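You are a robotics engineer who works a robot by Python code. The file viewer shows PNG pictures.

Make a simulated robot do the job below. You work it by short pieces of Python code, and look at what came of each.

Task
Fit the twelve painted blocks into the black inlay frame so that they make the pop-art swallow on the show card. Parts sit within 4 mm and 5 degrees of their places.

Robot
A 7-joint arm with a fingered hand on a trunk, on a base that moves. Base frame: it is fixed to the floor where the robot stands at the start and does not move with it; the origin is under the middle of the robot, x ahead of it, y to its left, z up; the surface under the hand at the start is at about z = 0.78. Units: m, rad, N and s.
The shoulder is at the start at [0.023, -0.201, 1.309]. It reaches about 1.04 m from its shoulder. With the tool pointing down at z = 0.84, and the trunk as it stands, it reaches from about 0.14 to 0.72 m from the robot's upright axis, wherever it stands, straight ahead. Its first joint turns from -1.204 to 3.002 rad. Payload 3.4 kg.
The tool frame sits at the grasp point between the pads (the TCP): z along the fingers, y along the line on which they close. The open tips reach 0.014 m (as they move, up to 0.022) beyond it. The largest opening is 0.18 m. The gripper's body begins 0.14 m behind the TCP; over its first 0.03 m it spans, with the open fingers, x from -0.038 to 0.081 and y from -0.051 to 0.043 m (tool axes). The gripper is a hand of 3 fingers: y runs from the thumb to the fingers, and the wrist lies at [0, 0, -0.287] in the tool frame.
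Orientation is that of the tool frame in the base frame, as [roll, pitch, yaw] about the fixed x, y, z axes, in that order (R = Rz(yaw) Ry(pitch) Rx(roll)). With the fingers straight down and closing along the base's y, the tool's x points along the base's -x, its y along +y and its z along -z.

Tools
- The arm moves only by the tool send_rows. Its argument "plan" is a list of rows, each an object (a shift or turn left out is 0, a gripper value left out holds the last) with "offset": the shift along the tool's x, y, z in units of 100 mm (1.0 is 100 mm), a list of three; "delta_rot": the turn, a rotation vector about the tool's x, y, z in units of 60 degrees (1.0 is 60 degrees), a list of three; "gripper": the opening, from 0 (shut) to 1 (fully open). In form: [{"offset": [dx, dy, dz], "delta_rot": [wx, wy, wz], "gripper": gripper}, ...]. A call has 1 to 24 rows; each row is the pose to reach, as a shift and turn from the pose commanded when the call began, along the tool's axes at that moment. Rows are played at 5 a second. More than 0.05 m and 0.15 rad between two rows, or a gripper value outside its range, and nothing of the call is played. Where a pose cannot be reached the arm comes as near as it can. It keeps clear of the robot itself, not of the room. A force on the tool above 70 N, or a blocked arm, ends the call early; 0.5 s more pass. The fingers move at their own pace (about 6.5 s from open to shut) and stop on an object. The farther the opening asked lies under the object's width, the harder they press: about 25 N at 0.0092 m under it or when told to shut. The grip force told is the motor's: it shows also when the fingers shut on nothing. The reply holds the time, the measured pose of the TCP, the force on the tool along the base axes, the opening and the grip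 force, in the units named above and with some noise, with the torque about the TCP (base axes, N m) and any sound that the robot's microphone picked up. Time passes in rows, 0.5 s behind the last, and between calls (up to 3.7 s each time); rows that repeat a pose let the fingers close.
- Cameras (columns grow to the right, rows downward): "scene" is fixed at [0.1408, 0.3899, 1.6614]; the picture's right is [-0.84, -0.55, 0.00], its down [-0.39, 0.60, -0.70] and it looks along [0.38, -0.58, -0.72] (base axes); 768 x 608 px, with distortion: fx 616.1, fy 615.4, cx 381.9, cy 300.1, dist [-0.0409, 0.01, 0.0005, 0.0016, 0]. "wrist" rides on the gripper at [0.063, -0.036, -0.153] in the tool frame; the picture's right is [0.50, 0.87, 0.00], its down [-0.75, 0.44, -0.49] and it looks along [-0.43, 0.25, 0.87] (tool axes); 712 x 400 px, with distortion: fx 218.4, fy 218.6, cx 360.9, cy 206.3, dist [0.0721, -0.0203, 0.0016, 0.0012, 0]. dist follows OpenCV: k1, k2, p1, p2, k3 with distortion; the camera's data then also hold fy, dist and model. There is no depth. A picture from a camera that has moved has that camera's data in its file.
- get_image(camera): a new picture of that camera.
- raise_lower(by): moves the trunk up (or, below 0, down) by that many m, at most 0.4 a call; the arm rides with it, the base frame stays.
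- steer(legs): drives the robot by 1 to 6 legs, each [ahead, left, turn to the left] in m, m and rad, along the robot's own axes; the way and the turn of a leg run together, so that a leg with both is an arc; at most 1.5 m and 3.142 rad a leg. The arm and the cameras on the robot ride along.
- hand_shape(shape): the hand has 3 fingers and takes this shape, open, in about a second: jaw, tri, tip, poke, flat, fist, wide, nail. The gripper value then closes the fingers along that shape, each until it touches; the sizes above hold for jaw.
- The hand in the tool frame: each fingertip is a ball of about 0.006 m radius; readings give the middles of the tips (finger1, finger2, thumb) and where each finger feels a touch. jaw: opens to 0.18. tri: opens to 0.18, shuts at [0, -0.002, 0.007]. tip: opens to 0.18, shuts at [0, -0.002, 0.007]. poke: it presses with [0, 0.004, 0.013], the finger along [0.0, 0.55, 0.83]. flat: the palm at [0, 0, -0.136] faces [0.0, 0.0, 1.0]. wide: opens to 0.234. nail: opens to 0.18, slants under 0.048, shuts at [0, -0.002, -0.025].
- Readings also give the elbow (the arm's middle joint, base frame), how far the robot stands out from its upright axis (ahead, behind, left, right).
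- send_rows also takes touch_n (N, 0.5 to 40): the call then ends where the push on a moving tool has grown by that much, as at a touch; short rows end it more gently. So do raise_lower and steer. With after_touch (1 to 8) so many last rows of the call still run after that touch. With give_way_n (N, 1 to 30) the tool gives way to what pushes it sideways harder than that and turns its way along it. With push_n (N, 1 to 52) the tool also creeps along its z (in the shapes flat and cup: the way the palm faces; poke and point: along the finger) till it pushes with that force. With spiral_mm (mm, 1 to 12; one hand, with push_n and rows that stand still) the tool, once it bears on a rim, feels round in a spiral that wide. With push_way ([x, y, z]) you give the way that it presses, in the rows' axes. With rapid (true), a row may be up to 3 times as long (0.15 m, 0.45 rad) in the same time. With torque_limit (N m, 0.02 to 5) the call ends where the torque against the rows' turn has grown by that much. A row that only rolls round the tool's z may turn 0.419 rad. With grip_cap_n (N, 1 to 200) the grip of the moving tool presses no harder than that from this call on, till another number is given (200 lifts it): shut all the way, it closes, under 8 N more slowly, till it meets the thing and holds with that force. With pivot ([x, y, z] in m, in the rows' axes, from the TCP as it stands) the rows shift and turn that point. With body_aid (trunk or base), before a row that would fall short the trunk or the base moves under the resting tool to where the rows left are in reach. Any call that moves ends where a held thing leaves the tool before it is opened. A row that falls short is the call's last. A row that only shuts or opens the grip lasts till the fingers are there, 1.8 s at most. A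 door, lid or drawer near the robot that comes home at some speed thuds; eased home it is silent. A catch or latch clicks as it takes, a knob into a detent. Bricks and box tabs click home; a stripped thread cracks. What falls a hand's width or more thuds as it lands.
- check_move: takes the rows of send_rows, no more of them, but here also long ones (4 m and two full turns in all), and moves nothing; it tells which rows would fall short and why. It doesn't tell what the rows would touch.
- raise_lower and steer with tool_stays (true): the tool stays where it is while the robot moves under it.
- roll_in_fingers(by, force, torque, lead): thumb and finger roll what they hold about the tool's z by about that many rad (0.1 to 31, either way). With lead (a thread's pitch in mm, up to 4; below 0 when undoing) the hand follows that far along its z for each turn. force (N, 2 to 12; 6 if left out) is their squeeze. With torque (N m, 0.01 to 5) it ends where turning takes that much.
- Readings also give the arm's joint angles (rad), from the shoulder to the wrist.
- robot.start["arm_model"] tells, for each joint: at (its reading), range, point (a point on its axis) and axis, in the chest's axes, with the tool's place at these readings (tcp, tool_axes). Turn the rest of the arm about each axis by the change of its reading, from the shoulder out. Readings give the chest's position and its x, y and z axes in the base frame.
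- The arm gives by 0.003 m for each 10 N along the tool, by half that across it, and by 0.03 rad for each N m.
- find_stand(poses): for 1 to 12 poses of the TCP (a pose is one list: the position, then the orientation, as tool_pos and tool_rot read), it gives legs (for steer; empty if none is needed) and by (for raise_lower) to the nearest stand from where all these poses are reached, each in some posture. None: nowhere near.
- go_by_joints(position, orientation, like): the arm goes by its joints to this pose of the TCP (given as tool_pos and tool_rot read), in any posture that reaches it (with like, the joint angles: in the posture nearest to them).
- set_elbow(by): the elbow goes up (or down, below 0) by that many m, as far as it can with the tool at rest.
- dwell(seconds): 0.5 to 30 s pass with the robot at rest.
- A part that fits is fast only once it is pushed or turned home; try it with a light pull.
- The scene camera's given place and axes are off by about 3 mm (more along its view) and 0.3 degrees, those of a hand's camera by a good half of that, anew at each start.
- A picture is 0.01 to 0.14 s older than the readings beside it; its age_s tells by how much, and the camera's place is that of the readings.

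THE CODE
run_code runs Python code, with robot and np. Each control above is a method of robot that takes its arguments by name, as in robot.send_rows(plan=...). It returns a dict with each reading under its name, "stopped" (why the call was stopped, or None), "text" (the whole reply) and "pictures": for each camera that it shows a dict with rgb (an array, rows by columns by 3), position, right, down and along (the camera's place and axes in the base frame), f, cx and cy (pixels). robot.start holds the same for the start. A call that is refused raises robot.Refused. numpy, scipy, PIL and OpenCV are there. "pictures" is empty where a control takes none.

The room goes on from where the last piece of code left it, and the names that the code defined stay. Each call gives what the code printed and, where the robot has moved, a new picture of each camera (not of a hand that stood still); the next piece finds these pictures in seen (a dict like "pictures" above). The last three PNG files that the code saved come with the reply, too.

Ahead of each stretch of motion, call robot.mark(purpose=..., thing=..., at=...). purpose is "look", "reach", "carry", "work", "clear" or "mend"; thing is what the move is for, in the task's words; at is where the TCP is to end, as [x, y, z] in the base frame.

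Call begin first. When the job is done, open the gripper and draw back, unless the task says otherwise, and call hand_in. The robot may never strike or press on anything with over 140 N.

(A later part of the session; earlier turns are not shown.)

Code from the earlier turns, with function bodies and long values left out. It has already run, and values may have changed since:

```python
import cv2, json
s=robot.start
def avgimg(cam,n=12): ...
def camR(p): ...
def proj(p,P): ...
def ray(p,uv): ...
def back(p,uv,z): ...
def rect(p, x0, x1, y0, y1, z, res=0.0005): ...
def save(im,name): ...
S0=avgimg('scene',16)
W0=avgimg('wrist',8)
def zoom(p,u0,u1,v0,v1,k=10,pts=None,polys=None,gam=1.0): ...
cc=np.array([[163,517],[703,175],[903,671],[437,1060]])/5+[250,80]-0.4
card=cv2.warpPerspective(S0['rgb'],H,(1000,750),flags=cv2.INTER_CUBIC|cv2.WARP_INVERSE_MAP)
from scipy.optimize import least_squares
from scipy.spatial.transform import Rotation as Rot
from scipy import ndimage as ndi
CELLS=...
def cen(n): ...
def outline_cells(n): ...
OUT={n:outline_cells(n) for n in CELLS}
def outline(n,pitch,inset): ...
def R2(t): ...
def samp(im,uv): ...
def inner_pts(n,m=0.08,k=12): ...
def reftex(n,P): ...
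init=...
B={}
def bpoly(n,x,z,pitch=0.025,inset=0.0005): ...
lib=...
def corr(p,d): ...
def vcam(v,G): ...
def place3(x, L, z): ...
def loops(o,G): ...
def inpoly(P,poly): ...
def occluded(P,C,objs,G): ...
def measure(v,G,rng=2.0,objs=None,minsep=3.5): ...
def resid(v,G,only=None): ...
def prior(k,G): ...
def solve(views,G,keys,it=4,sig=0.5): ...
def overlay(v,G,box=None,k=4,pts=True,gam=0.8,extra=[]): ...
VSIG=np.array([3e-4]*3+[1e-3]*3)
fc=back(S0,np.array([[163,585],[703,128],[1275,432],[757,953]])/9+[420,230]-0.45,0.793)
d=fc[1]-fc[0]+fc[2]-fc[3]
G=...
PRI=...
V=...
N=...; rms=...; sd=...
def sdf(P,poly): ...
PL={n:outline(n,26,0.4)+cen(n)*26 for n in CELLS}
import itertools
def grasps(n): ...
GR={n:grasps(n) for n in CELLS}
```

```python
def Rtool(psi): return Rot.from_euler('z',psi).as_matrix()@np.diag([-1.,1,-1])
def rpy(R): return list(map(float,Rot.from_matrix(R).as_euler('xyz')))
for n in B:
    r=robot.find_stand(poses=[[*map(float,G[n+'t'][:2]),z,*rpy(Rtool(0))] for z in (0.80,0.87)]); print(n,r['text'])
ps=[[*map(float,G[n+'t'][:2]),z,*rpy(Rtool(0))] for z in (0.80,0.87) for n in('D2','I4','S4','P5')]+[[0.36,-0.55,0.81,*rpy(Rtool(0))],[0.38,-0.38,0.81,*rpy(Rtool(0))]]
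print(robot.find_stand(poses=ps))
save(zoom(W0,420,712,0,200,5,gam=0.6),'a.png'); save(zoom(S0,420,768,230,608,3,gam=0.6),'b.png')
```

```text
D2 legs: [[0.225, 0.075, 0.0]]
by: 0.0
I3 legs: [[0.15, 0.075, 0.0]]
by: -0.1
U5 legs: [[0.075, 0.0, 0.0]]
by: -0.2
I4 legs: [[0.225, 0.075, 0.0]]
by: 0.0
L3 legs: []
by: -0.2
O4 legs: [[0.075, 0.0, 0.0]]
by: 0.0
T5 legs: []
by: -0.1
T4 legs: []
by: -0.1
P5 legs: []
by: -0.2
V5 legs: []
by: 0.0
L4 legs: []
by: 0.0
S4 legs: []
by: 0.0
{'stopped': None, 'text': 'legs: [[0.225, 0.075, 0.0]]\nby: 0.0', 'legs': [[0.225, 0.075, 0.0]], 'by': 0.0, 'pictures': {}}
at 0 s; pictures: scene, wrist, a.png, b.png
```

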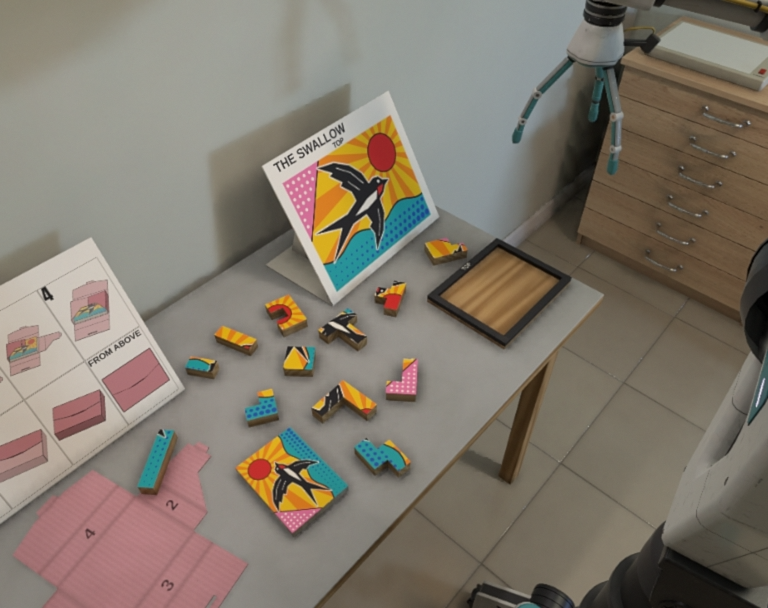

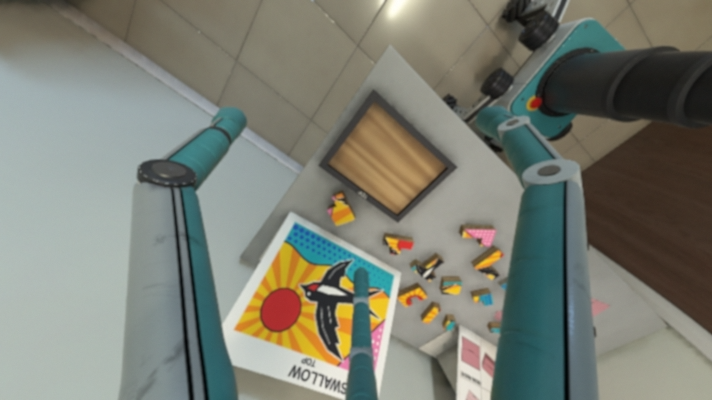

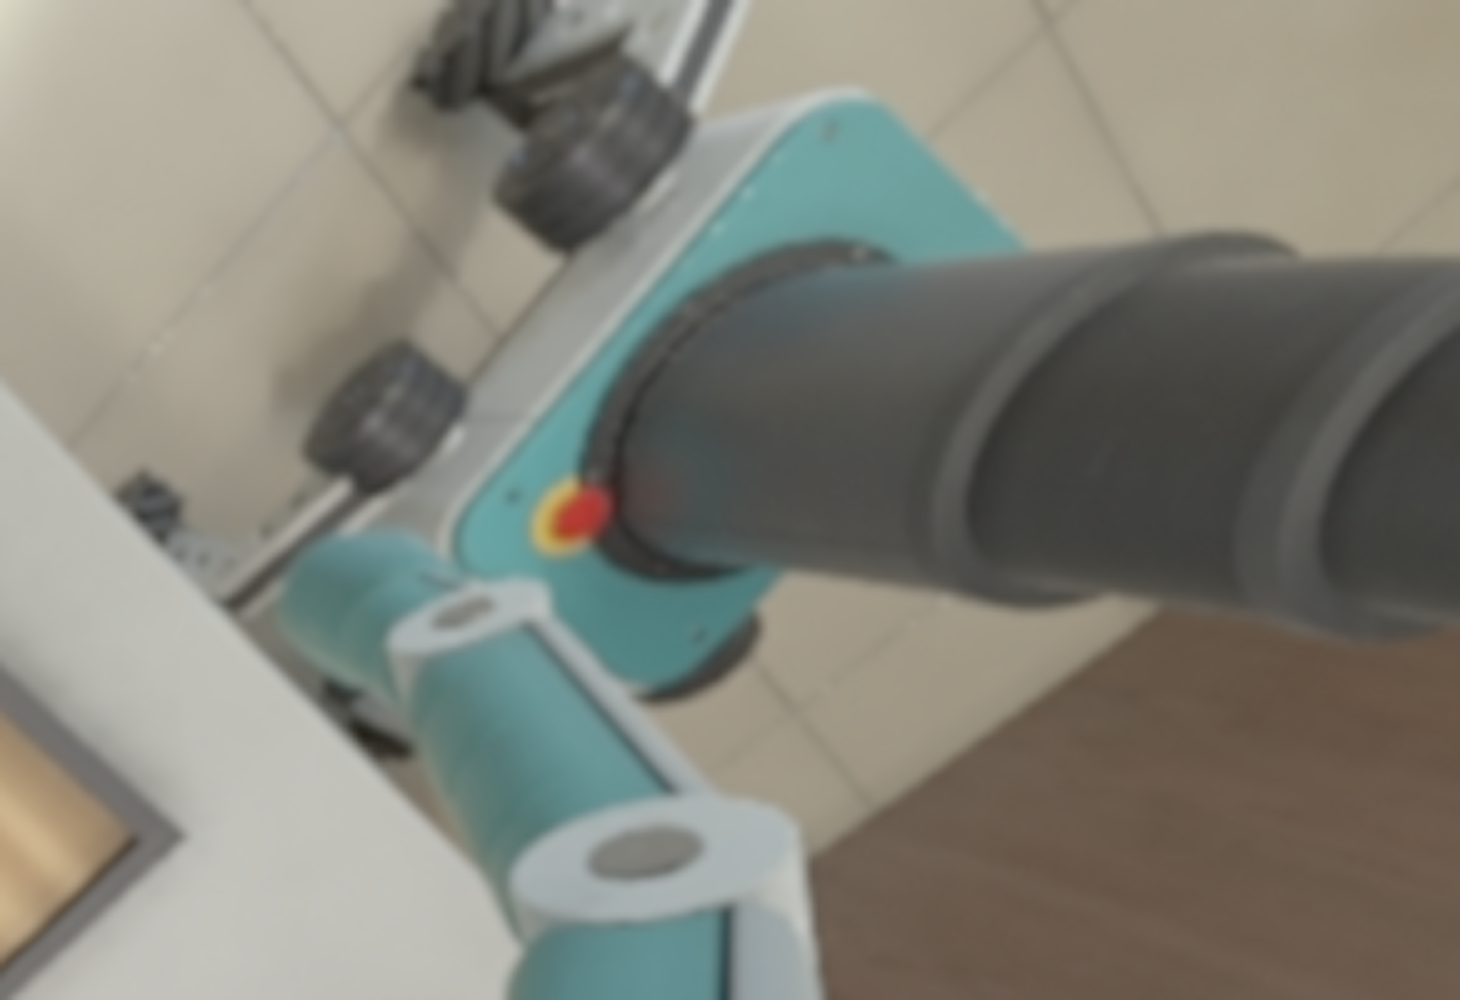

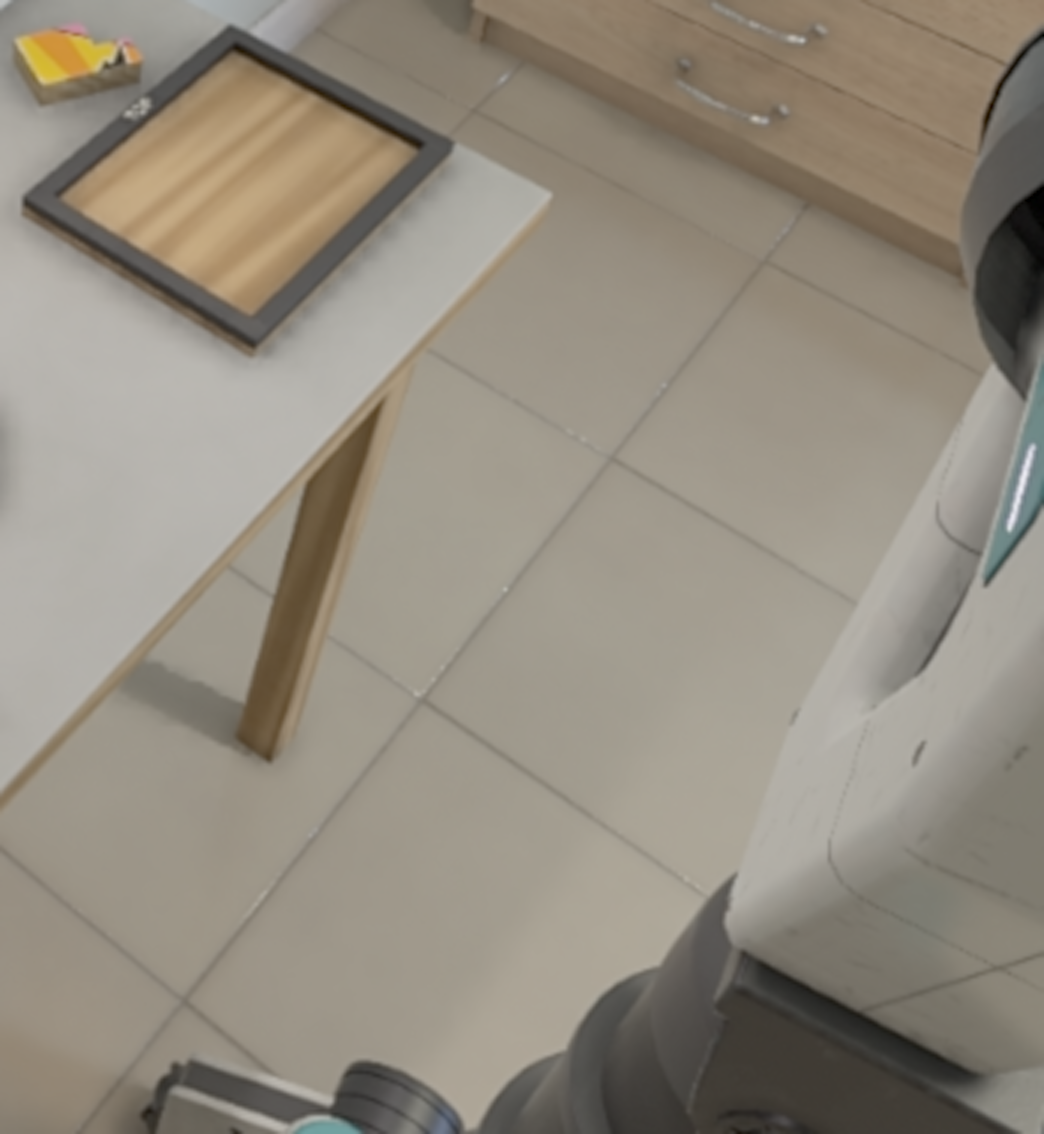

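```python
AM={k:np.array(v) for k,v in robot.start['arm_model'].items()}
def fk(q):
    R=np.eye(3); t=np.zeros(3); ax=[]; pt=[]
    for i in range(7):
        a=R@AM['axis'][i]; a=a/np.linalg.norm(a); p=R@AM['point'][i]+t; ax.append(a); pt.append(p)
        Ri=cv2.Rodrigues(a*(q[i]-AM['at'][i]))[0]; R=Ri@R; t=Ri@(t-p)+p
    return R@AM['tcp']+t,R@AM['tool_axes'].T,np.array(ax),np.array(pt)
def ik(p,R,q0,it=60):
    q=np.array(q0,float); lo,hi=AM['range'].T
    for _ in range(it):
        x,Rx,ax,pt=fk(q); e=np.r_[p-x,0.3*Rot.from_matrix(R@Rx.T).as_rotvec()]
        if np.linalg.norm(e)<1e-5: break
        J=np.vstack([np.cross(ax,x-pt).T,0.3*ax.T]); dq=J.T@np.linalg.solve(J@J.T+1e-4*np.eye(6),e)
        q=np.clip(q+dq*min(1,0.2/np.abs(dq).max()),lo,hi)
    return q,np.linalg.norm(e)
def tri(cams,uvs):
    A=np.zeros((3,3)); b=np.zeros(3)
    for c,uv in zip(cams,uvs):
        d=ray(c,uv)[0]; d/=np.linalg.norm(d); M=np.eye(3)-np.outer(d,d); A+=M; b+=M@c['position']
    return np.linalg.solve(A,b)
cs,cw=vcam(V[0],G),vcam(V[1],G)
BL=tri([cs,cw],[(333,306),(401,271)]); BR=tri([cs,cw],[(439,217),(291,211)]); print('card bottom',BL,BR)
pTR=tri([cs,cw],[cc[1],(234,329)]); pBR=tri([cs,cw],[cc[2],(295,223)]); print(pTR,pBR)
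nrm=np.cross(BR-BL,pTR-pBR); nrm/=np.linalg.norm(nrm)
def onpl(c,uv,p0,n): d=ray(c,uv)[0]; return c['position']+d*((p0-c['position'])@n)/(d@n)
TL,TR=onpl(cs,(261.5,166),BL,nrm),onpl(cs,(388.5,90.5),BL,nrm); print('card top',TL,TR)
print('board foot',back(cs,[(185,389),(0,523)],0.779)); print('board top at z',[back(cs,[(92,238)],z)[0] for z in(.95,1.0,1.05)])
print('table edge',back(cs,[(604,294),(315,606)],0.779),'leg',back(cs,[(510,483)],0.0))
for uv in[(690,52),(690,122),(620,50),(620,115)]:
    d=ray(cw,uv)[0]; o=cw['position']; t=-(o[:2]@d[:2])/(d[:2]@d[:2]); print('column',o+t*d)
print('torso corner',[back(cs,[(663,540)],z)[0] for z in(.8,.9,1.0,1.05)])
for st in[(0.15,0.05,-0.1,0),(0.17,0.05,-0.1,0),(0.15,0.05,-0.15,0),(0.15,0.0,-0.1,0.25),(0.15,0.03,-0.1,0.3)]:
    Rb=Rot.from_euler('z',st[3]).as_matrix(); ch=Rb@np.array([0.0042,-0.0088,1.3071])+st[:3]; Rc=Rb@np.array(robot.start['chest axes']).T; print(st)
    for n,xy in[('D2',G['D2t'][:2]),('I4',G['I4t'][:2]),('S4',G['S4t'][:2]),('Fa',(.37,-.38)),('Fb',(.48,-.58))]:
        q,e=ik(Rc.T@(np.r_[xy,0.80]-ch),Rc.T@Rtool(0),AM['at'],200); print('  ',n,q.round(2),round(e,4),(Rc@fk(q)[3][3]+ch).round(2))
```

```text
card bottom [ 0.6838 -0.2578  0.7805] [ 0.6486 -0.6162  0.7834]
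[ 0.7783 -0.6075  1.0059] [ 0.6613 -0.5946  0.8024]
card top [ 0.8354 -0.2722  1.0437] [ 0.7989 -0.6319  1.0446]
board foot [[0.7833 0.047  0.779 ]
 [0.8363 0.3793 0.779 ]]
board top at z [array([ 1.0468, -0.03  ,  0.95  ]), array([ 0.9831, -0.0005,  1.    ]), array([0.9194, 0.0289, 1.05  ])]
table edge [[ 0.2481 -0.5877  0.779 ]
 [ 0.371   0.2072  0.779 ]] leg [[ 0.3071 -0.54    0.    ]]
column [-0.0586 -0.0391  0.6843]
column [0.0532 0.0225 0.754 ]
column [-0.0687 -0.0478  0.526 ]
column [0.0596 0.0246 0.6119]
torso corner [array([ 0.0054, -0.1309,  0.8   ]), array([ 0.0211, -0.0705,  0.9   ]), array([ 0.0368, -0.0101,  1.    ]), array([0.0447, 0.0201, 1.05  ])]
(0.15, 0.05, -0.1, 0)
   D2 [ 1.1   0.31 -1.16  1.43  1.07 -1.73 -0.59] 0.0 [ 0.51 -0.24  1.04]
   I4 [ 1.11  0.04 -1.28  1.44  1.06 -1.75 -0.29] 0.0 [ 0.52 -0.14  1.04]
   S4 [ 0.62  0.67 -1.23  2.51  0.91 -2.01  0.12] 0.0627 [ 0.37 -0.37  0.95]
   Fa [ 0.7   1.96 -1.41  2.51  1.12 -0.97 -0.77] 0.0496 [ 0.1  -0.52  1.3 ]
   Fb [ 0.76  1.76 -1.21  1.9   1.56 -1.1  -1.41] 0.0 [ 0.15 -0.53  1.25]
(0.17, 0.05, -0.1, 0)
   D2 [ 1.07  0.35 -1.16  1.53  1.08 -1.75 -0.54] 0.0 [ 0.52 -0.25  1.04]
   I4 [ 1.09  0.07 -1.29  1.53  1.06 -1.77 -0.23] 0.0 [ 0.54 -0.15  1.03]
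   S4 [ 0.61  0.69 -1.28  2.51  0.88 -2.01  0.17] 0.0852 [ 0.38 -0.37  0.95]
   Fa [ 0.67  2.02 -1.45  2.51  1.07 -0.91 -0.76] 0.0723 [ 0.11 -0.51  1.32]
   Fb [ 0.77  1.81 -1.25  1.94  1.57 -1.06 -1.41] 0.0 [ 0.16 -0.53  1.26]
(0.15, 0.05, -0.15, 0)
   D2 [ 1.16  0.32 -1.12  1.48  1.13 -1.81 -0.56] 0.0 [ 0.52 -0.24  1.02]
   I4 [ 1.17  0.05 -1.25  1.49  1.13 -1.82 -0.25] 0.0 [ 0.53 -0.14  1.01]
   S4 [ 0.81  0.69 -1.21  2.51  1.16 -2.01  0.27] 0.0923 [ 0.41 -0.37  0.95]
   Fa [ 0.82  2.05 -1.33  2.51  1.32 -1.07 -0.87] 0.0826 [ 0.07 -0.51  1.27]
   Fb [ 0.81  1.81 -1.14  1.93  1.62 -1.21 -1.42] 0.0 [ 0.14 -0.53  1.21]
(0.15, 0.0, -0.1, 0.25)
   D2 [ 1.02  0.54 -1.08  1.61  1.1  -1.75 -0.42] 0.0 [ 0.56 -0.28  1.04]
   I4 [ 1.08  0.22 -1.2   1.54  1.06 -1.77 -0.15] 0.0 [ 0.56 -0.16  1.03]
   S4 [ 0.57  0.73 -1.21  2.51  0.87 -2.01  0.36] 0.0885 [ 0.45 -0.37  0.95]
   Fa [-0.14  2.3  -1.37  2.51  0.01 -0.31  0.38] 0.0647 [ 0.34 -0.48  1.44]
   Fb [ 0.84  2.09 -1.53  2.11  1.58 -0.86 -1.3 ] 0.0 [ 0.19 -0.56  1.32]
(0.15, 0.03, -0.1, 0.3)
   D2 [ 0.98  0.67 -1.04  1.69  1.12 -1.74 -0.42] 0.0 [ 0.56 -0.28  1.04]
   I4 [ 1.04  0.35 -1.17  1.66  1.07 -1.79 -0.13] 0.0 [ 0.57 -0.16  1.03]
   S4 [ 0.36  0.84 -1.04  2.51  0.81 -2.01  0.28] 0.1246 [ 0.42 -0.38  0.95]
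   Fa [ 0.13  2.3  -1.62  2.51  0.28 -0.31  0.  ] 0.0566 [ 0.29 -0.46  1.44]
   Fb [ 0.88  2.13 -1.61  2.02  1.65 -0.84 -1.42] 0.0 [ 0.2  -0.52  1.32]
at 0 s; pictures: none, as the robot has not moved
```

```python
def fin(c,F=None):
    F=G['F0'] if F is None else F
    return F[:2]+R2(F[2])@(np.asarray(c)/1000)
def onblock(n,c,x=None):
    x=G[n+'t'] if x is None else x
    return x[:2]+R2(x[2])@((np.asarray(c)-cen(n)*26)/1000)
GS=dict(L4=(75,(-88.1,62.1),22.2),V5=(75,(-10.1,62.1),22.2),O4=(60,(-73.1,-26),36.5),I4=(0,(-15.9,-65),21.5),I3=(0,(88.1,-13),21.5),U5=(105,(88.1,62.1),22.2),L3=(15,(88.1,-62.1),22.2),
 S4=(63,(44.5,-41.9),24.1),P5=(36,(-50.1,30.9),36.7),T4=(6,(47.1,27.9),36.7),T5=(60,(-6.1,-13),51.5),D2=(0,(-15.9,-39),21.5))
for q4 in(0.3,.5,.7,.9,1.1,1.3,2.0,2.2,2.3,2.4,2.5):
    q=np.array([1.1,.3,-1.16,q4,1.07,-1.73,0]); x,R,ax,pt=fk(q); print(q4,np.linalg.norm(x-0.287*R[:,2]-pt[1]).round(3),end='; ')
P=np.array([onblock(n,GS[n][1]) for n in GS]+[fin(GS[n][1]) for n in GS]); print(); print(dict(zip(GS,P[:12].round(3))))
for dz in(0.1,0.05,0,-0.05,-0.1):
    best=[]
    for x in np.arange(0.05,0.33,0.01):
        for y in np.arange(-0.3,0.1,0.01):
            hd=np.linalg.norm(P-[x,y],axis=1); far=np.hypot(hd.max(),1.309+dz-1.09); near=np.hypot(hd.min(),1.309+dz-1.14)
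            best.append((min(0.685-far,near-0.345),x,y,far,near))
    print(dz,np.array(max(best)))
```

```text
0.3 0.753; 0.5 0.751; 0.7 0.741; 0.9 0.723; 1.1 0.699; 1.3 0.667; 2.0 0.507; 2.2 0.449; 2.3 0.418; 2.4 0.387; 2.5 0.354; 
{'L4': array([ 0.453, -0.16 ]), 'V5': array([ 0.54 , -0.094]), 'O4': array([ 0.65 , -0.112]), 'I4': array([0.727, 0.143]), 'I3': array([ 0.801, -0.078]), 'U5': array([ 0.758, -0.201]), 'L3': array([0.626, 0.006]), 'S4': array([ 0.409, -0.035]), 'P5': array([ 0.581, -0.51 ]), 'T4': array([ 0.598, -0.325]), 'T5': array([ 0.622, -0.212]), 'D2': array([ 0.775, -0.003])}
0.1 [ 0.0092  0.22   -0.17    0.6758  0.3552]
0.05 [-0.0008  0.18   -0.17    0.6851  0.3442]
0 [-0.0078  0.15   -0.17    0.6928  0.3372]
-0.05 [-0.0128  0.14   -0.19    0.6956  0.3322]
-0.1 [-0.0139  0.13   -0.2     0.6986  0.3311]
at 0 s; pictures: none, as the robot has not moved
```

```python
mot=r'''
from scipy.interpolate import PchipInterpolator
ST={}; LOG=[]
def upd(r,quiet=False):
    ST.update({k:v for k,v in r.items()}); ST['p']=np.array(r['tool_pos']); ST['R']=Rot.from_euler('xyz',r['tool_rot']).as_matrix()
    M=ST['R']@np.diag([-1.,1,-1]); y=np.arctan2(M[1,0]-M[0,1],M[0,0]+M[1,1]); o=ST.get('psi',0); ST['psi']=o+(y-o+np.pi)%(2*np.pi)-np.pi
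    LOG.append({k:v for k,v in r.items() if k!='pictures'})
    if not quiet: print(' | '.join(l for l in r['text'].split('\n') if not l.startswith(('stands','chest','trunk','elbow','shape','robot x'))),'| psi %.2f'%np.degrees(ST['psi']),'| stopped:',r['stopped'])
    return r
def torows(poses):
    rows=[]
    for p,R,g in poses:
        d=dict(offset=list(map(float,ST['R'].T@(np.asarray(p)-ST['p'])*10)))
        rv=Rot.from_matrix(ST['R'].T@R).as_rotvec()
        d['delta_rot']=list(map(float,rv/(np.pi/3)))
        if g is not None: d['gripper']=float(g)
        rows.append(d)
    return rows
def path(wps,psi,g=None,turn=(0.0,0.9),vmax=0.04,gat=0.0,nmin=3,blend=0.02,Rend=None):
    W=np.array([ST['p']]+[np.asarray(w,float) for w in wps]); pts=[W[0]]
    for i in range(1,len(W)-1):
        a,b=W[i-1]-W[i],W[i+1]-W[i]; a=a*min(.5,blend/np.linalg.norm(a)); b=b*min(.5,blend/np.linalg.norm(b))
        pts+=[W[i]+a*(1-t)**2+b*t*t for t in np.linspace(0,1,9)]
    pts=np.array(pts+[W[-1]]); sl=np.r_[0,np.cumsum(np.linalg.norm(np.diff(pts,axis=0),axis=1)+1e-9)]; L=sl[-1]
    u=np.linspace(0,1,801); P=np.stack([np.interp(u*L,sl,pts[:,k]) for k in range(3)],1)
    w=np.clip((u-turn[0])/(turn[1]-turn[0]),0,1); w=0.5*w+0.5*w*w*(3-2*w); Y=ST['psi']+(psi-ST['psi'])*w
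    v=np.minimum(vmax,np.sqrt(2*0.006*(np.minimum(u,1-u)*L+0.0003)))
    dt=np.maximum(L/800/((v[1:]+v[:-1])/2),np.abs(np.diff(Y))/0.145); T=np.r_[0,np.cumsum(dt)]; n=max(nmin,int(np.ceil(T[-1])))
    e0=Rot.from_matrix(ST['R']@Rtool(ST['psi']).T).as_rotvec(); e1=np.zeros(3) if Rend is None else Rend; out=[]
    for k in range(1,n+1):
        uu=np.interp(k/n*T[-1],T,u)
        out.append((np.array([np.interp(uu,u,P[:,j]) for j in range(3)]),Rot.from_rotvec(e0*(1-uu)+e1*uu).as_matrix()@Rtool(np.interp(uu,u,Y)),g if uu>=gat else None))
    return out
def play(poses,**kw):
    p0,R0=ST['p'],ST['R']
    while poses:
        k=len(poses) if len(poses)<=24 else min(24,len(poses)-4)
        part,poses=poses[:k],poses[k:]
        r=upd(robot.send_rows(plan=torows(part),**kw),quiet=bool(poses))
        if r['stopped']:
            print('STOPPED',r['stopped']); return r
        if poses: ST['p'],ST['R']=part[-1][0],part[-1][1]
    return r
def check(poses):
    k=np.unique(np.linspace(0,len(poses)-1,min(24,len(poses))).round().astype(int))
    t=robot.check_move(plan=torows([poses[i] for i in k]))['text']; print(len(poses),'rows;',t); return t
def mark(purpose,thing,at): robot.mark(purpose=purpose,thing=thing,at=[round(float(a),4) for a in at])
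NAME=dict(L4='pink dotted corner block',V5='upper wing block',O4='tail block',I4='long sea block',I3='sun-ray bar block',U5='sun rim block',L3='dotted sea corner block',S4='stepped wave block',P5='wing tip block',T4='head and sun block',T5='swallow body block',D2='small wave block')
'''
exec(mot)
upd(robot.start,True)
c=onblock('L4',GS['L4'][1]); psi=G['L4t'][2]+np.radians(75-30); tgt=np.r_[c,0.86]
mark('reach',NAME['L4'],tgt)
upd(robot.steer(legs=[[0.105,0.01,0]])); print(ST['robot x, y, heading'],ST['chest position'])
ps=path([tgt],psi,g=0.28,vmax=0.026)
check(ps)
```

```text
t: 1.5 | tool_pos: [0.4877, -0.5595, 1.1018] | tool_rot: [3.141, -0.003, -3.14] | wrist_force: [0.8, 0.0, -0.1] | torque: [-0.02, 0.04, 0.02] | opening: 0.1798 | grasp_force: 0.1 | fingertips: [[0.0833, 0.0481, 0.007], [-0.0828, 0.047, 0.0064], [0.0002, -0.097, 0.0068]] | joint angles: [0.965, 1.689, -0.775, 1.993, 1.705, -1.71, -1.232] | psi 0.09 | stopped: None
[0.1056, 0.0123, -0.001] [0.1105, 0.0007, 1.3083]
22 rows; every row is in reach
fingertips at the last pose, as now bent (base frame): [[0.383, -0.226, 0.855], [0.429, -0.066, 0.855], [0.544, -0.186, 0.855]]
at 1 s; pictures: scene, wrist
```

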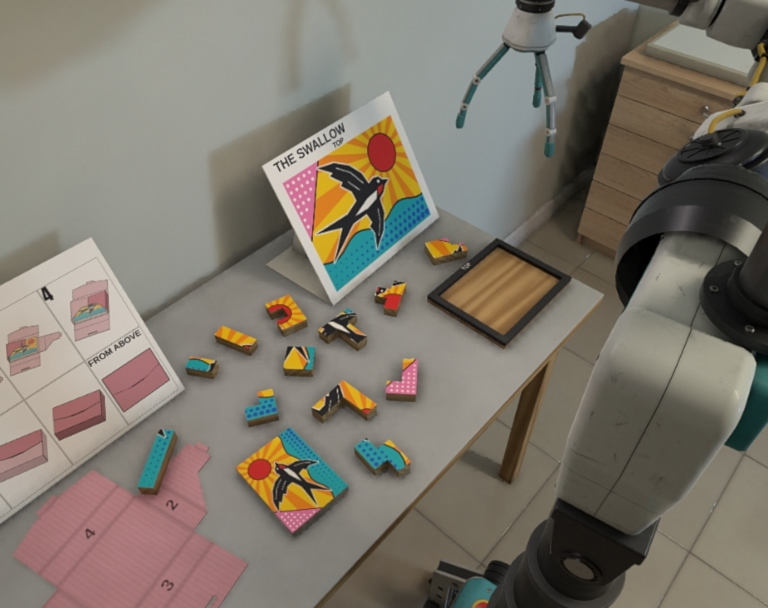

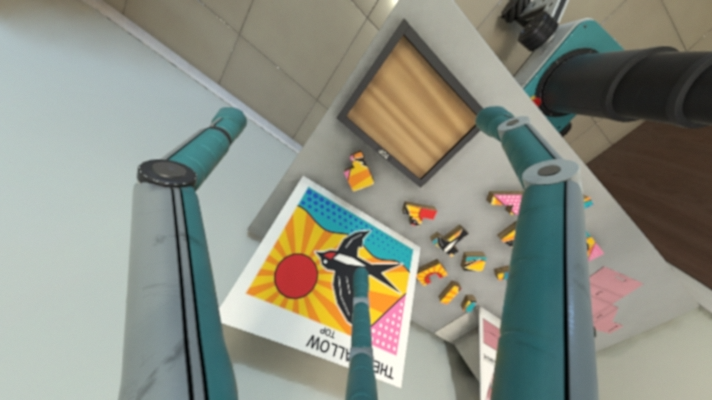

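```python
def snap(n=4):
    p=avgimg('wrist',n); v=dict(id=len(V),cam='wrist',p=p,tcp=ST['p'].copy(),R=ST['R'].copy(),psi=ST['psi'],tips=np.array(ST['fingertips']),objs=[],M={}); V.append(v)
    return v
def hecheck(v): print(v['R'].T@(v['p']['position']-v['tcp'])*1000,Rot.from_matrix(camR(v['p'])@v['R']).as_rotvec())
V[1]['R']=Rot.from_euler('xyz',robot.start['tool_rot']).as_matrix(); V[1]['tips']=np.array(robot.start['fingertips'])
v=snap(); hecheck(V[1]); hecheck(v)
r=play(ps)
print(r['pictures']['wrist']['position'])
for i in range(3): print(robot.get_image(camera='wrist')['pictures']['wrist']['position'])
v=snap(); hecheck(v); print(ST['elbow'],ST['chest position'],tgt,np.degrees(psi))
save(zoom(v['p'],180,540,40,340,4),'a.png')
```

```text
[  63.7375  -36.7162 -152.3146] [ 0.4673  0.2671 -1.023 ]
[  63.1146  -36.8103 -151.8332] [ 0.4671  0.2681 -1.0229]
t: 7.0 | tool_pos: [0.4524, -0.1596, 0.8628] | tool_rot: [3.142, 0.006, -1.85] | wrist_force: [0.6, 0.0, 0.4] | torque: [-0.01, -0.02, -0.01] | opening: 0.05 | grasp_force: 0.0 | fingertips: [[0.0267, 0.0163, 0.0066], [-0.0271, 0.0156, 0.0073], [-0.0001, -0.0309, 0.0071]] | joint angles: [0.654, 0.941, -1.161, 2.473, 0.955, -1.721, -1.492] | joints allow a turn about the tool's z of: [4.712, -1.571] | psi 74.00 | stopped: None
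Traceback (most recent call last):
  File "code11", line 9, in <module>
    print(r['pictures']['wrist']['position'])
          ~~~~~~~~~~~~~^^^^^^^^^
KeyError: 'wrist'
at 7 s; pictures: scene, wrist
```

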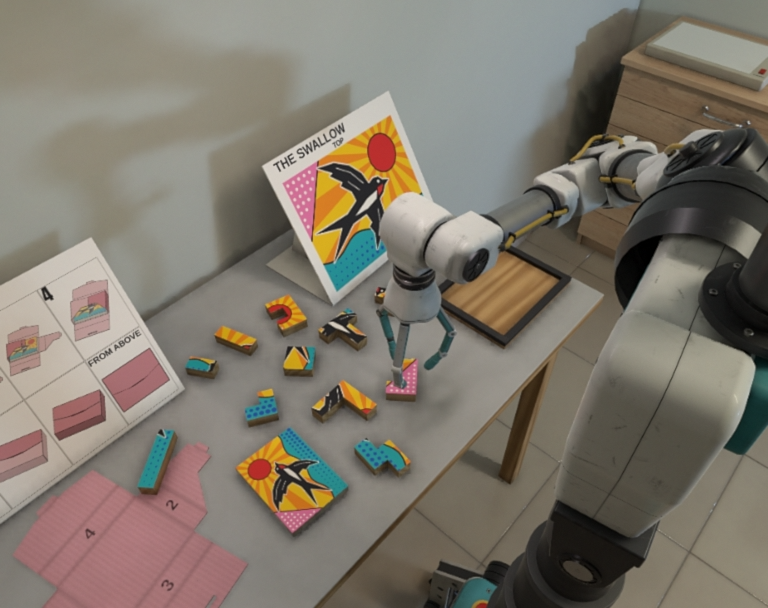

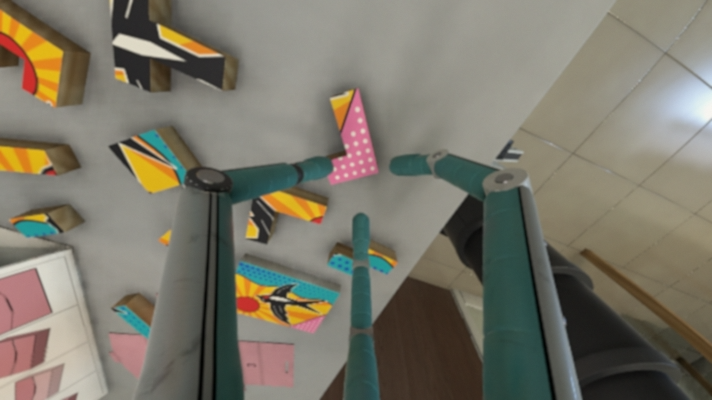

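```python
for i in range(2): print(robot.get_image(camera='wrist')['pictures']['wrist']['position'])
print(seen['wrist']['position'])
v=snap(); hecheck(v); print(ST['elbow'],ST['chest position'],tgt,np.degrees(psi))
def fmask(v):
    m=np.zeros((400,712),np.uint8); tp=v['tips']; uv=proj(v['p'],v['tcp']+tp@v['R'].T)
    K={2:((207,182),(166,173),(190,400),(178,400)),0:((505,181),(550,171),(530,400),(545,400))}
    I=lambda a:tuple(int(round(x)) for x in a)
    for i in range(3):
        f=(np.hypot(*tp[i,:2])-0.031)/0.065
        if i==1:
            cv2.line(m,I(uv[i]),(361,330),1,24); cv2.line(m,(361,330),(362,420),1,40); continue
        k0,k1,b0,b1=map(np.array,K[i]); k=k0+(k1-k0)*f*(1.3 if f<.5 else 1); b=b0+(b1-b0)*f
        cv2.line(m,I(uv[i]),I(k),1,27); mid=uv[i]*.65+k*.35+[0,-3]; cv2.line(m,I(uv[i]),I(mid),1,27); cv2.line(m,I(mid),I(k),1,38)
        cv2.fillPoly(m,[np.int32([k+[-33,-18],k+[33,-18],b+[62,0],b+[-62,0]])],1)
    return m>0
TAB=[n+'t' for n in CELLS]
for v in V[1:]:
    v['mask']=fmask(v); v['objs']=['F0']+TAB; G['v%d'%v['id']]=np.zeros(6)
for rng in(3,2,1.5):
    for v in V: v['M']=measure(v,G,rng)
    sd,rms,N=solve(V,G,list(G))
print(rms,N)
for k in G: print(k,G[k]*1000,sd[k]*1000)
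im=overlay(V[-1],G,None,2); mm=cv2.resize(V[-1]['mask'].astype(np.uint8),None,fx=2,fy=2)>0; im[mm]=im[mm]*0.6+[100,0,0]
save(im,'a.png'); save(overlay(V[-1],G,(270,450,70,250),7),'b.png')
save(zoom(seen['scene'],350,510,190,410,6),'c.png')
```

```text
[ 0.4677 -0.2306  1.0152]
[ 0.4677 -0.2306  1.0152]
[ 0.4677 -0.2306  1.0152]
[  63.1185  -34.3367 -152.7675] [ 0.4665  0.2669 -1.0222]
[0.2912, -0.4844, 1.1141] [0.1104, 0.0049, 1.3084] [ 0.4533 -0.1602  0.86  ] 74.01292999344228
0.13660652430996917 2902
he [ 0.1717  0.0063  0.3455  1.4168 -0.1382 -1.9917] [0.7436 0.9824 1.437  0.8538 1.2264 1.6973]
sc [ 3.262  -1.923   4.9102 -1.579   3.3938  0.775 ] [1.6474 1.7363 2.1513 1.1492 1.5179 1.515 ]
dim [780.5773  21.991   26.0132   0.3773] [1.7276 0.1193 0.07   0.0424]
fd [104.0797  78.1698  14.3254  18.6596   7.8164] [0.2148 0.1885 0.1404 0.2877 0.5738]
beta [ 522.5854 1036.492 ] [93.6644 91.5506]
F0 [  427.8954  -475.9873 -1724.8938] [0.6606 0.5994 2.0307]
D2t [  782.5678    -2.1929 -2752.5644] [1.3833 1.3822 8.1106]
I3t [775.4079 -82.7115 131.666 ] [1.3085 1.285  5.2881]
U5t [  737.7006  -185.6078 -1994.4692] [1.1755 1.1418 3.1201]
I4t [  707.7182   171.582  -1073.8373] [1.437  1.5339 4.9084]
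L3t [  632.7258     4.4436 -2254.0968] [ 1.1475  1.2001 12.6616]
O4t [  646.1394  -110.1444 -1027.769 ] [1.051  1.06   5.3981]
T5t [ 624.3597 -213.7287 -174.6747] [0.9552 0.9406 2.9034]
T4t [ 594.3494 -335.069  1887.5371] [0.8598 0.8904 9.5033]
P5t [ 577.3941 -511.8122 2491.7417] [0.8833 0.8589 8.6951]
V5t [ 528.0985  -81.2008 3016.6428] [0.8753 0.9419 3.9152]
L4t [ 463.583  -174.4838  507.7823] [0.6995 0.7628 4.8843]
S4t [ 416.5045  -29.7603 2850.0573] [0.7949 0.9169 5.2277]
v1 [ 0.1406  0.0888 -0.1781 -0.5363 -0.3533  0.6891] [0.2625 0.2578 0.2659 0.7452 0.7798 0.7078]
v2 [-0.1548 -0.0573  0.3719  0.5862  0.1463 -0.6149] [0.2626 0.2573 0.2619 0.7654 0.7968 0.7122]
v3 [ 0.0278  0.0088 -0.2001 -0.0904  0.1486 -0.2666] [0.2951 0.2954 0.2839 0.8284 0.8423 0.7712]
at 7 s; pictures: a.png, b.png, c.png
```

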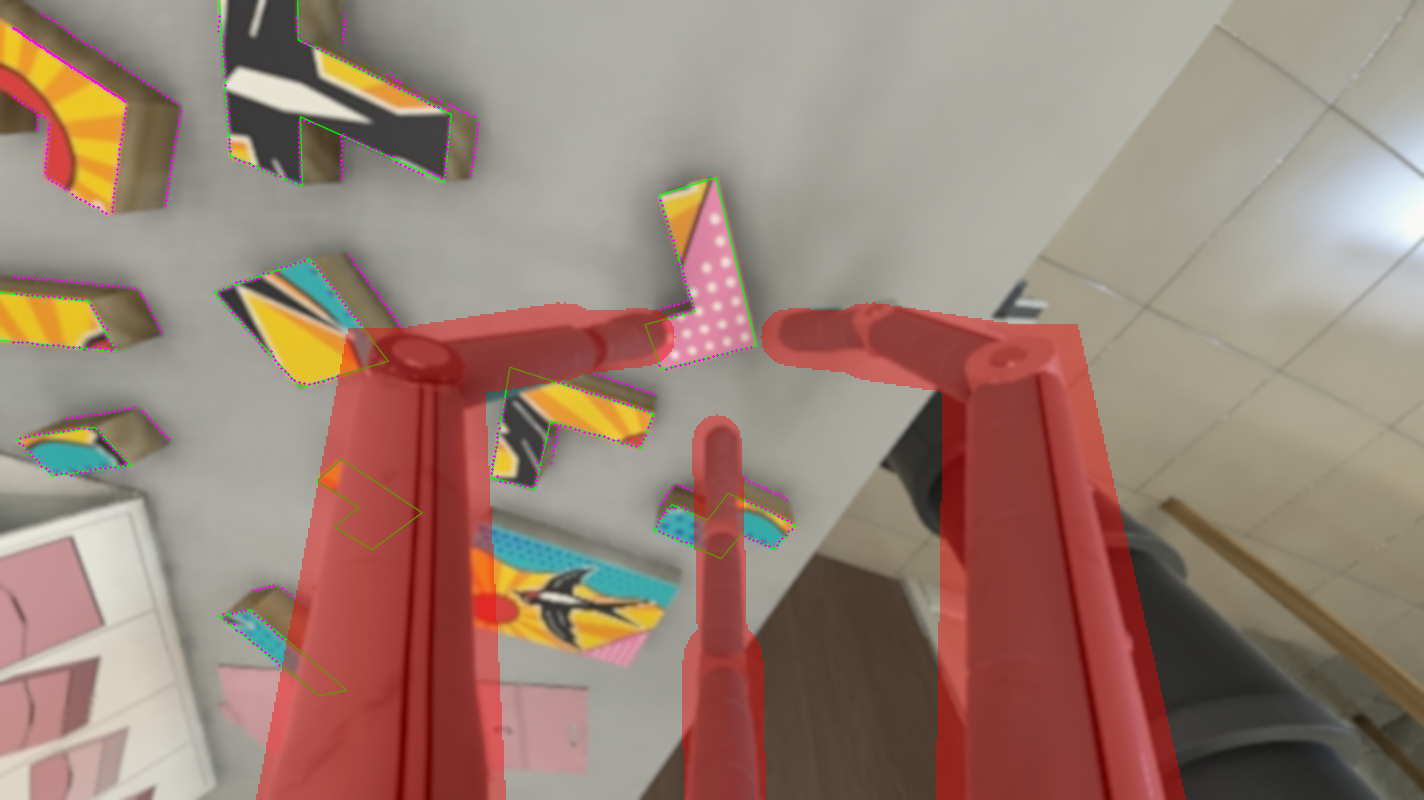

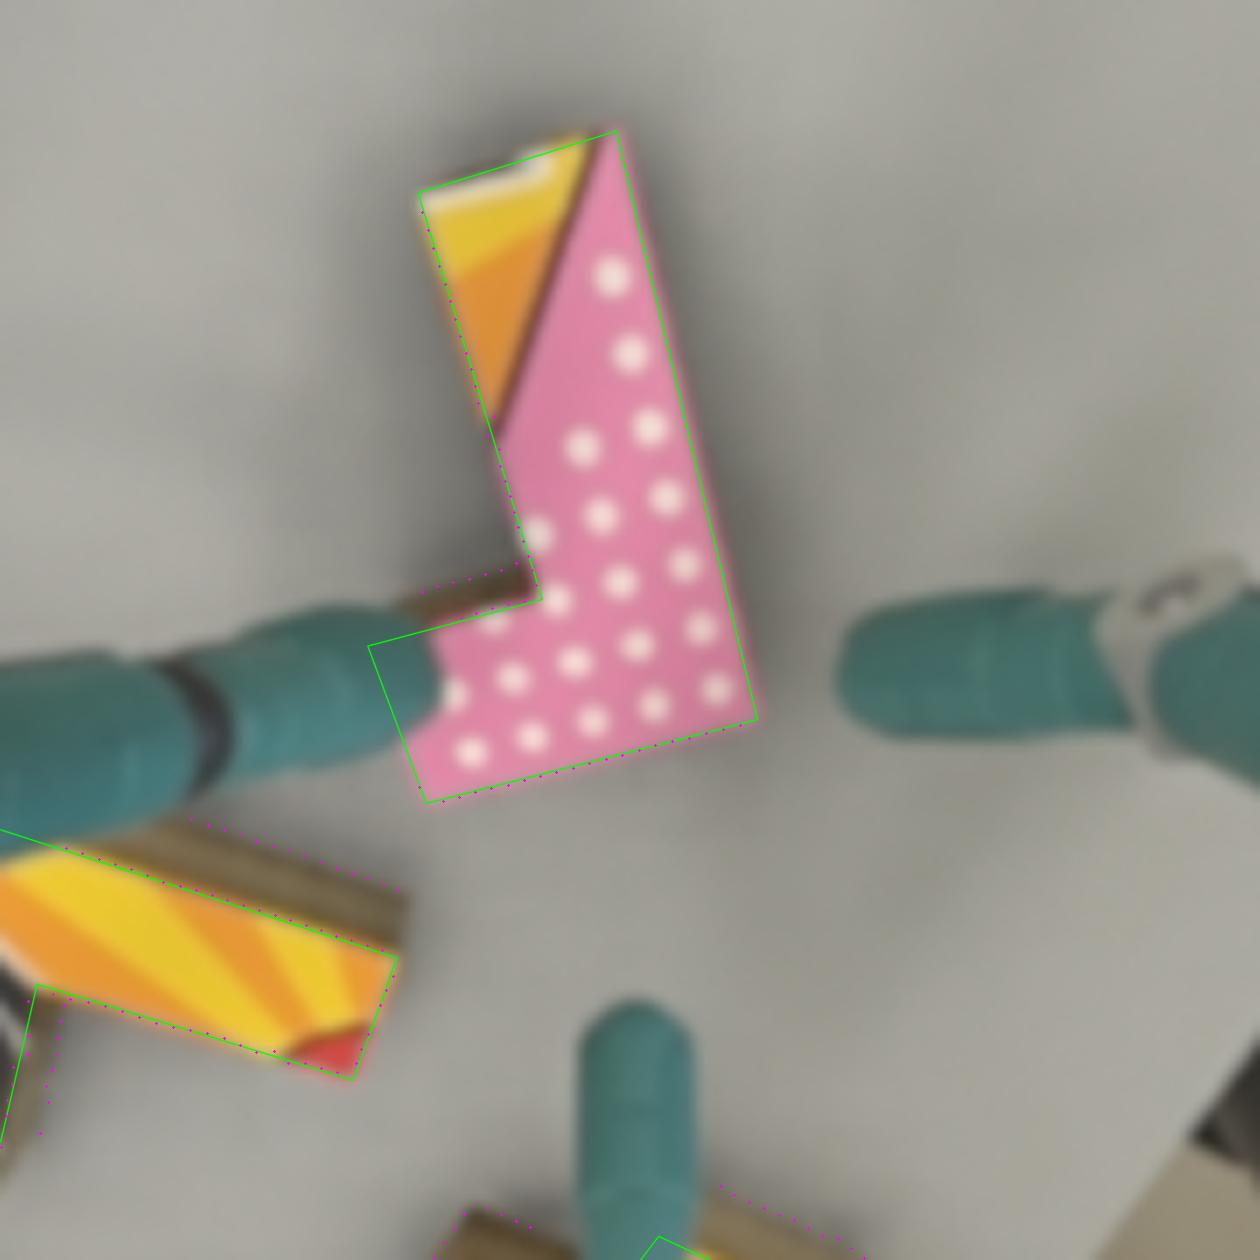

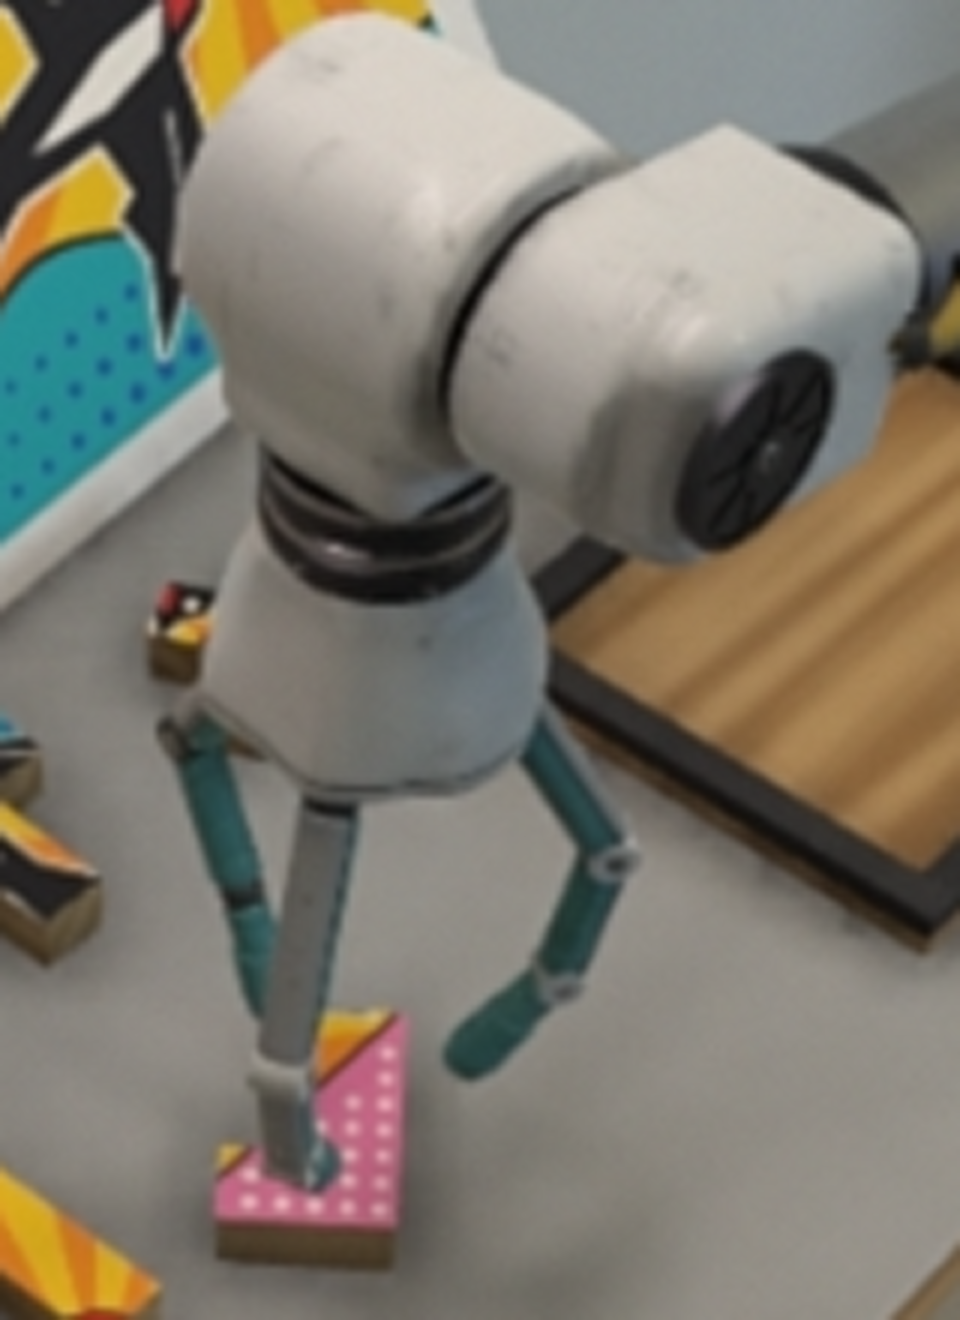

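```python
lib=lib.replace("im=v['p']['rgb']; Hh,Ww=im.shape[:2]; M={}","im=(np.clip(v['p']['rgb'],0,255)/255)**GAM; Hh,Ww=im.shape[:2]; M={}")
lib=lib.replace("lum=g@[.299,.587,.114]; g=np.sqrt(lum**2+0.15*","g=g*(255/GAM*(pr.mean((1,2))+0.01)**(1/GAM-1))[:,None,None]; pr=pr**(1/GAM)\n                lum=g@[.299,.587,.114]; g=np.sqrt(lum**2+CW*")
exec(lib)
import copy
G0=copy.deepcopy(G)
for GAM,CW in[(1,.5),(1.6,.5),(2.2,.15),(2.2,.5)]:
    G=copy.deepcopy(G0)
    for rng in(1.5,1.5):
        for v in V: v['M']=measure(v,G,rng)
        sd,rms,N=solve(V,G,list(G),it=3)
    print(GAM,CW,rms,N)
    for k in('he','dim','fd','beta','F0','L4t','v1','v2','v3'): print('  ',k,G[k]*1000)
```

```text
1 0.5 0.1293619078330468 2906
   he [ 0.3437 -0.0541  0.3242  1.5875 -0.1062 -1.6993]
   dim [780.7702  21.9832  25.9633   0.3886]
   fd [104.0432  78.14    14.2876  18.6601   7.8677]
   beta [508.2243 981.1506]
   F0 [  427.8216  -475.9535 -1724.7129]
   L4t [ 463.4198 -174.5235  507.4552]
   v1 [ 0.1505  0.1112 -0.1768 -0.6012 -0.456   0.6638]
   v2 [-0.1657 -0.0734  0.3923  0.6592  0.1421 -0.6708]
   v3 [ 0.0281  0.0044 -0.2226 -0.1656  0.1448 -0.165 ]
1.6 0.5 0.12185823875297522 2903
   he [ 0.5515  0.0468  0.3842  0.9889  0.0968 -1.7994]
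   dim [780.8375  22.0617  25.9753   0.3735]
   fd [103.9407  78.0433  14.3629  18.6219   7.8565]
   beta [239.3495 448.418 ]
   F0 [  427.6318  -475.9182 -1724.8627]
   L4t [ 463.2533 -174.7802  508.8561]
   v1 [ 0.1629  0.1113 -0.1473 -0.441  -0.4879  0.612 ]
   v2 [-0.1727 -0.067   0.3844  0.7229  0.0447 -0.5797]
   v3 [ 0.0238 -0.0005 -0.2435 -0.4168 -0.0803 -0.2336]
2.2 0.15 0.12676612957694575 2883
   he [ 0.323   0.1427  0.3608  0.9016 -0.1609 -2.0666]
   dim [780.7893  22.1005  26.0033   0.3907]
   fd [103.925   78.0133  14.4607  18.5829   7.8836]
   beta [ 25.6718 -18.4677]
   F0 [  427.7065  -475.9244 -1724.9117]
   L4t [ 463.3984 -174.733   509.0468]
   v1 [ 0.1532  0.0948 -0.1516 -0.432  -0.4499  0.6327]
   v2 [-0.1615 -0.06    0.3665  0.6846  0.0831 -0.5013]
   v3 [ 0.0223  0.0056 -0.219  -0.3644 -0.0224 -0.3364]
2.2 0.5 0.12263530460688839 2890
   he [ 0.5859  0.179   0.414   0.6415  0.0156 -1.8493]
   dim [780.9938  22.1182  25.9752   0.3877]
   fd [103.8303  77.9249  14.4831  18.5039   7.9302]
   beta [-11.5397 -65.6844]
   F0 [  427.5612  -475.8672 -1724.8173]
   L4t [ 463.1843 -174.8958  509.5636]
   v1 [ 0.1707  0.1151 -0.1335 -0.3655 -0.5239  0.6086]
   v2 [-0.1759 -0.0716  0.3814  0.8163  0.0068 -0.4971]
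   v3 [ 0.0194 -0.0004 -0.2522 -0.5834 -0.2257 -0.3157]
at 7 s; pictures: none, as the robot has not moved
```

```python
GAM,CW=2.2,0.3
PRI['beta']=(np.zeros(2),np.full(2,.05)); PRI['dim']=(np.array([.78,.022,.026,.0004]),np.array([.005,.0003,.00001,.0005]))
T_HE=np.array([.0629,-.0363,-.1527]); R_HE=Rot.from_rotvec([0.467,0.2674,-1.0227]).as_matrix()
def toolof(p):
    R=camR(p).T@R_HE; return p['position']-R@T_HE,R
def yawof(R,near):
    M=R@np.diag([-1.,1,-1]); y=np.arctan2(M[1,0]-M[0,1],M[0,0]+M[1,1]); return near+(y-near+np.pi)%(2*np.pi)-np.pi
for v in V[1:]: v['tcp'],v['R']=toolof(v['p'])
def tipcrops(v,k=9,w=24):
    c=corr(v['p'],G['he']); ims=[]
    for t in v['tcp']+v['tips']@v['R'].T:
        d=t-c['position']; d/=np.linalg.norm(d); a=np.cross(d,[1,0,0]); a/=np.linalg.norm(a); b=np.cross(d,a)
        u,w_=proj(c,t).round().astype(int)
        ims.append(zoom(v['p'],u-w,u+w,w_-w,w_+w,k,polys=[proj(c,np.array([t+.006*(a*np.cos(q)+b*np.sin(q)) for q in np.linspace(0,6.28,40)]))],gam=.7))
    return np.hstack(ims)
save(np.vstack([tipcrops(V[1]),tipcrops(V[3])]),'a.png')
print(V[3]['tcp'],ST['p'])
```

```text
[ 0.4504 -0.1594  0.8628] [ 0.4524 -0.1596  0.8628]
at 7 s; pictures: a.png
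```

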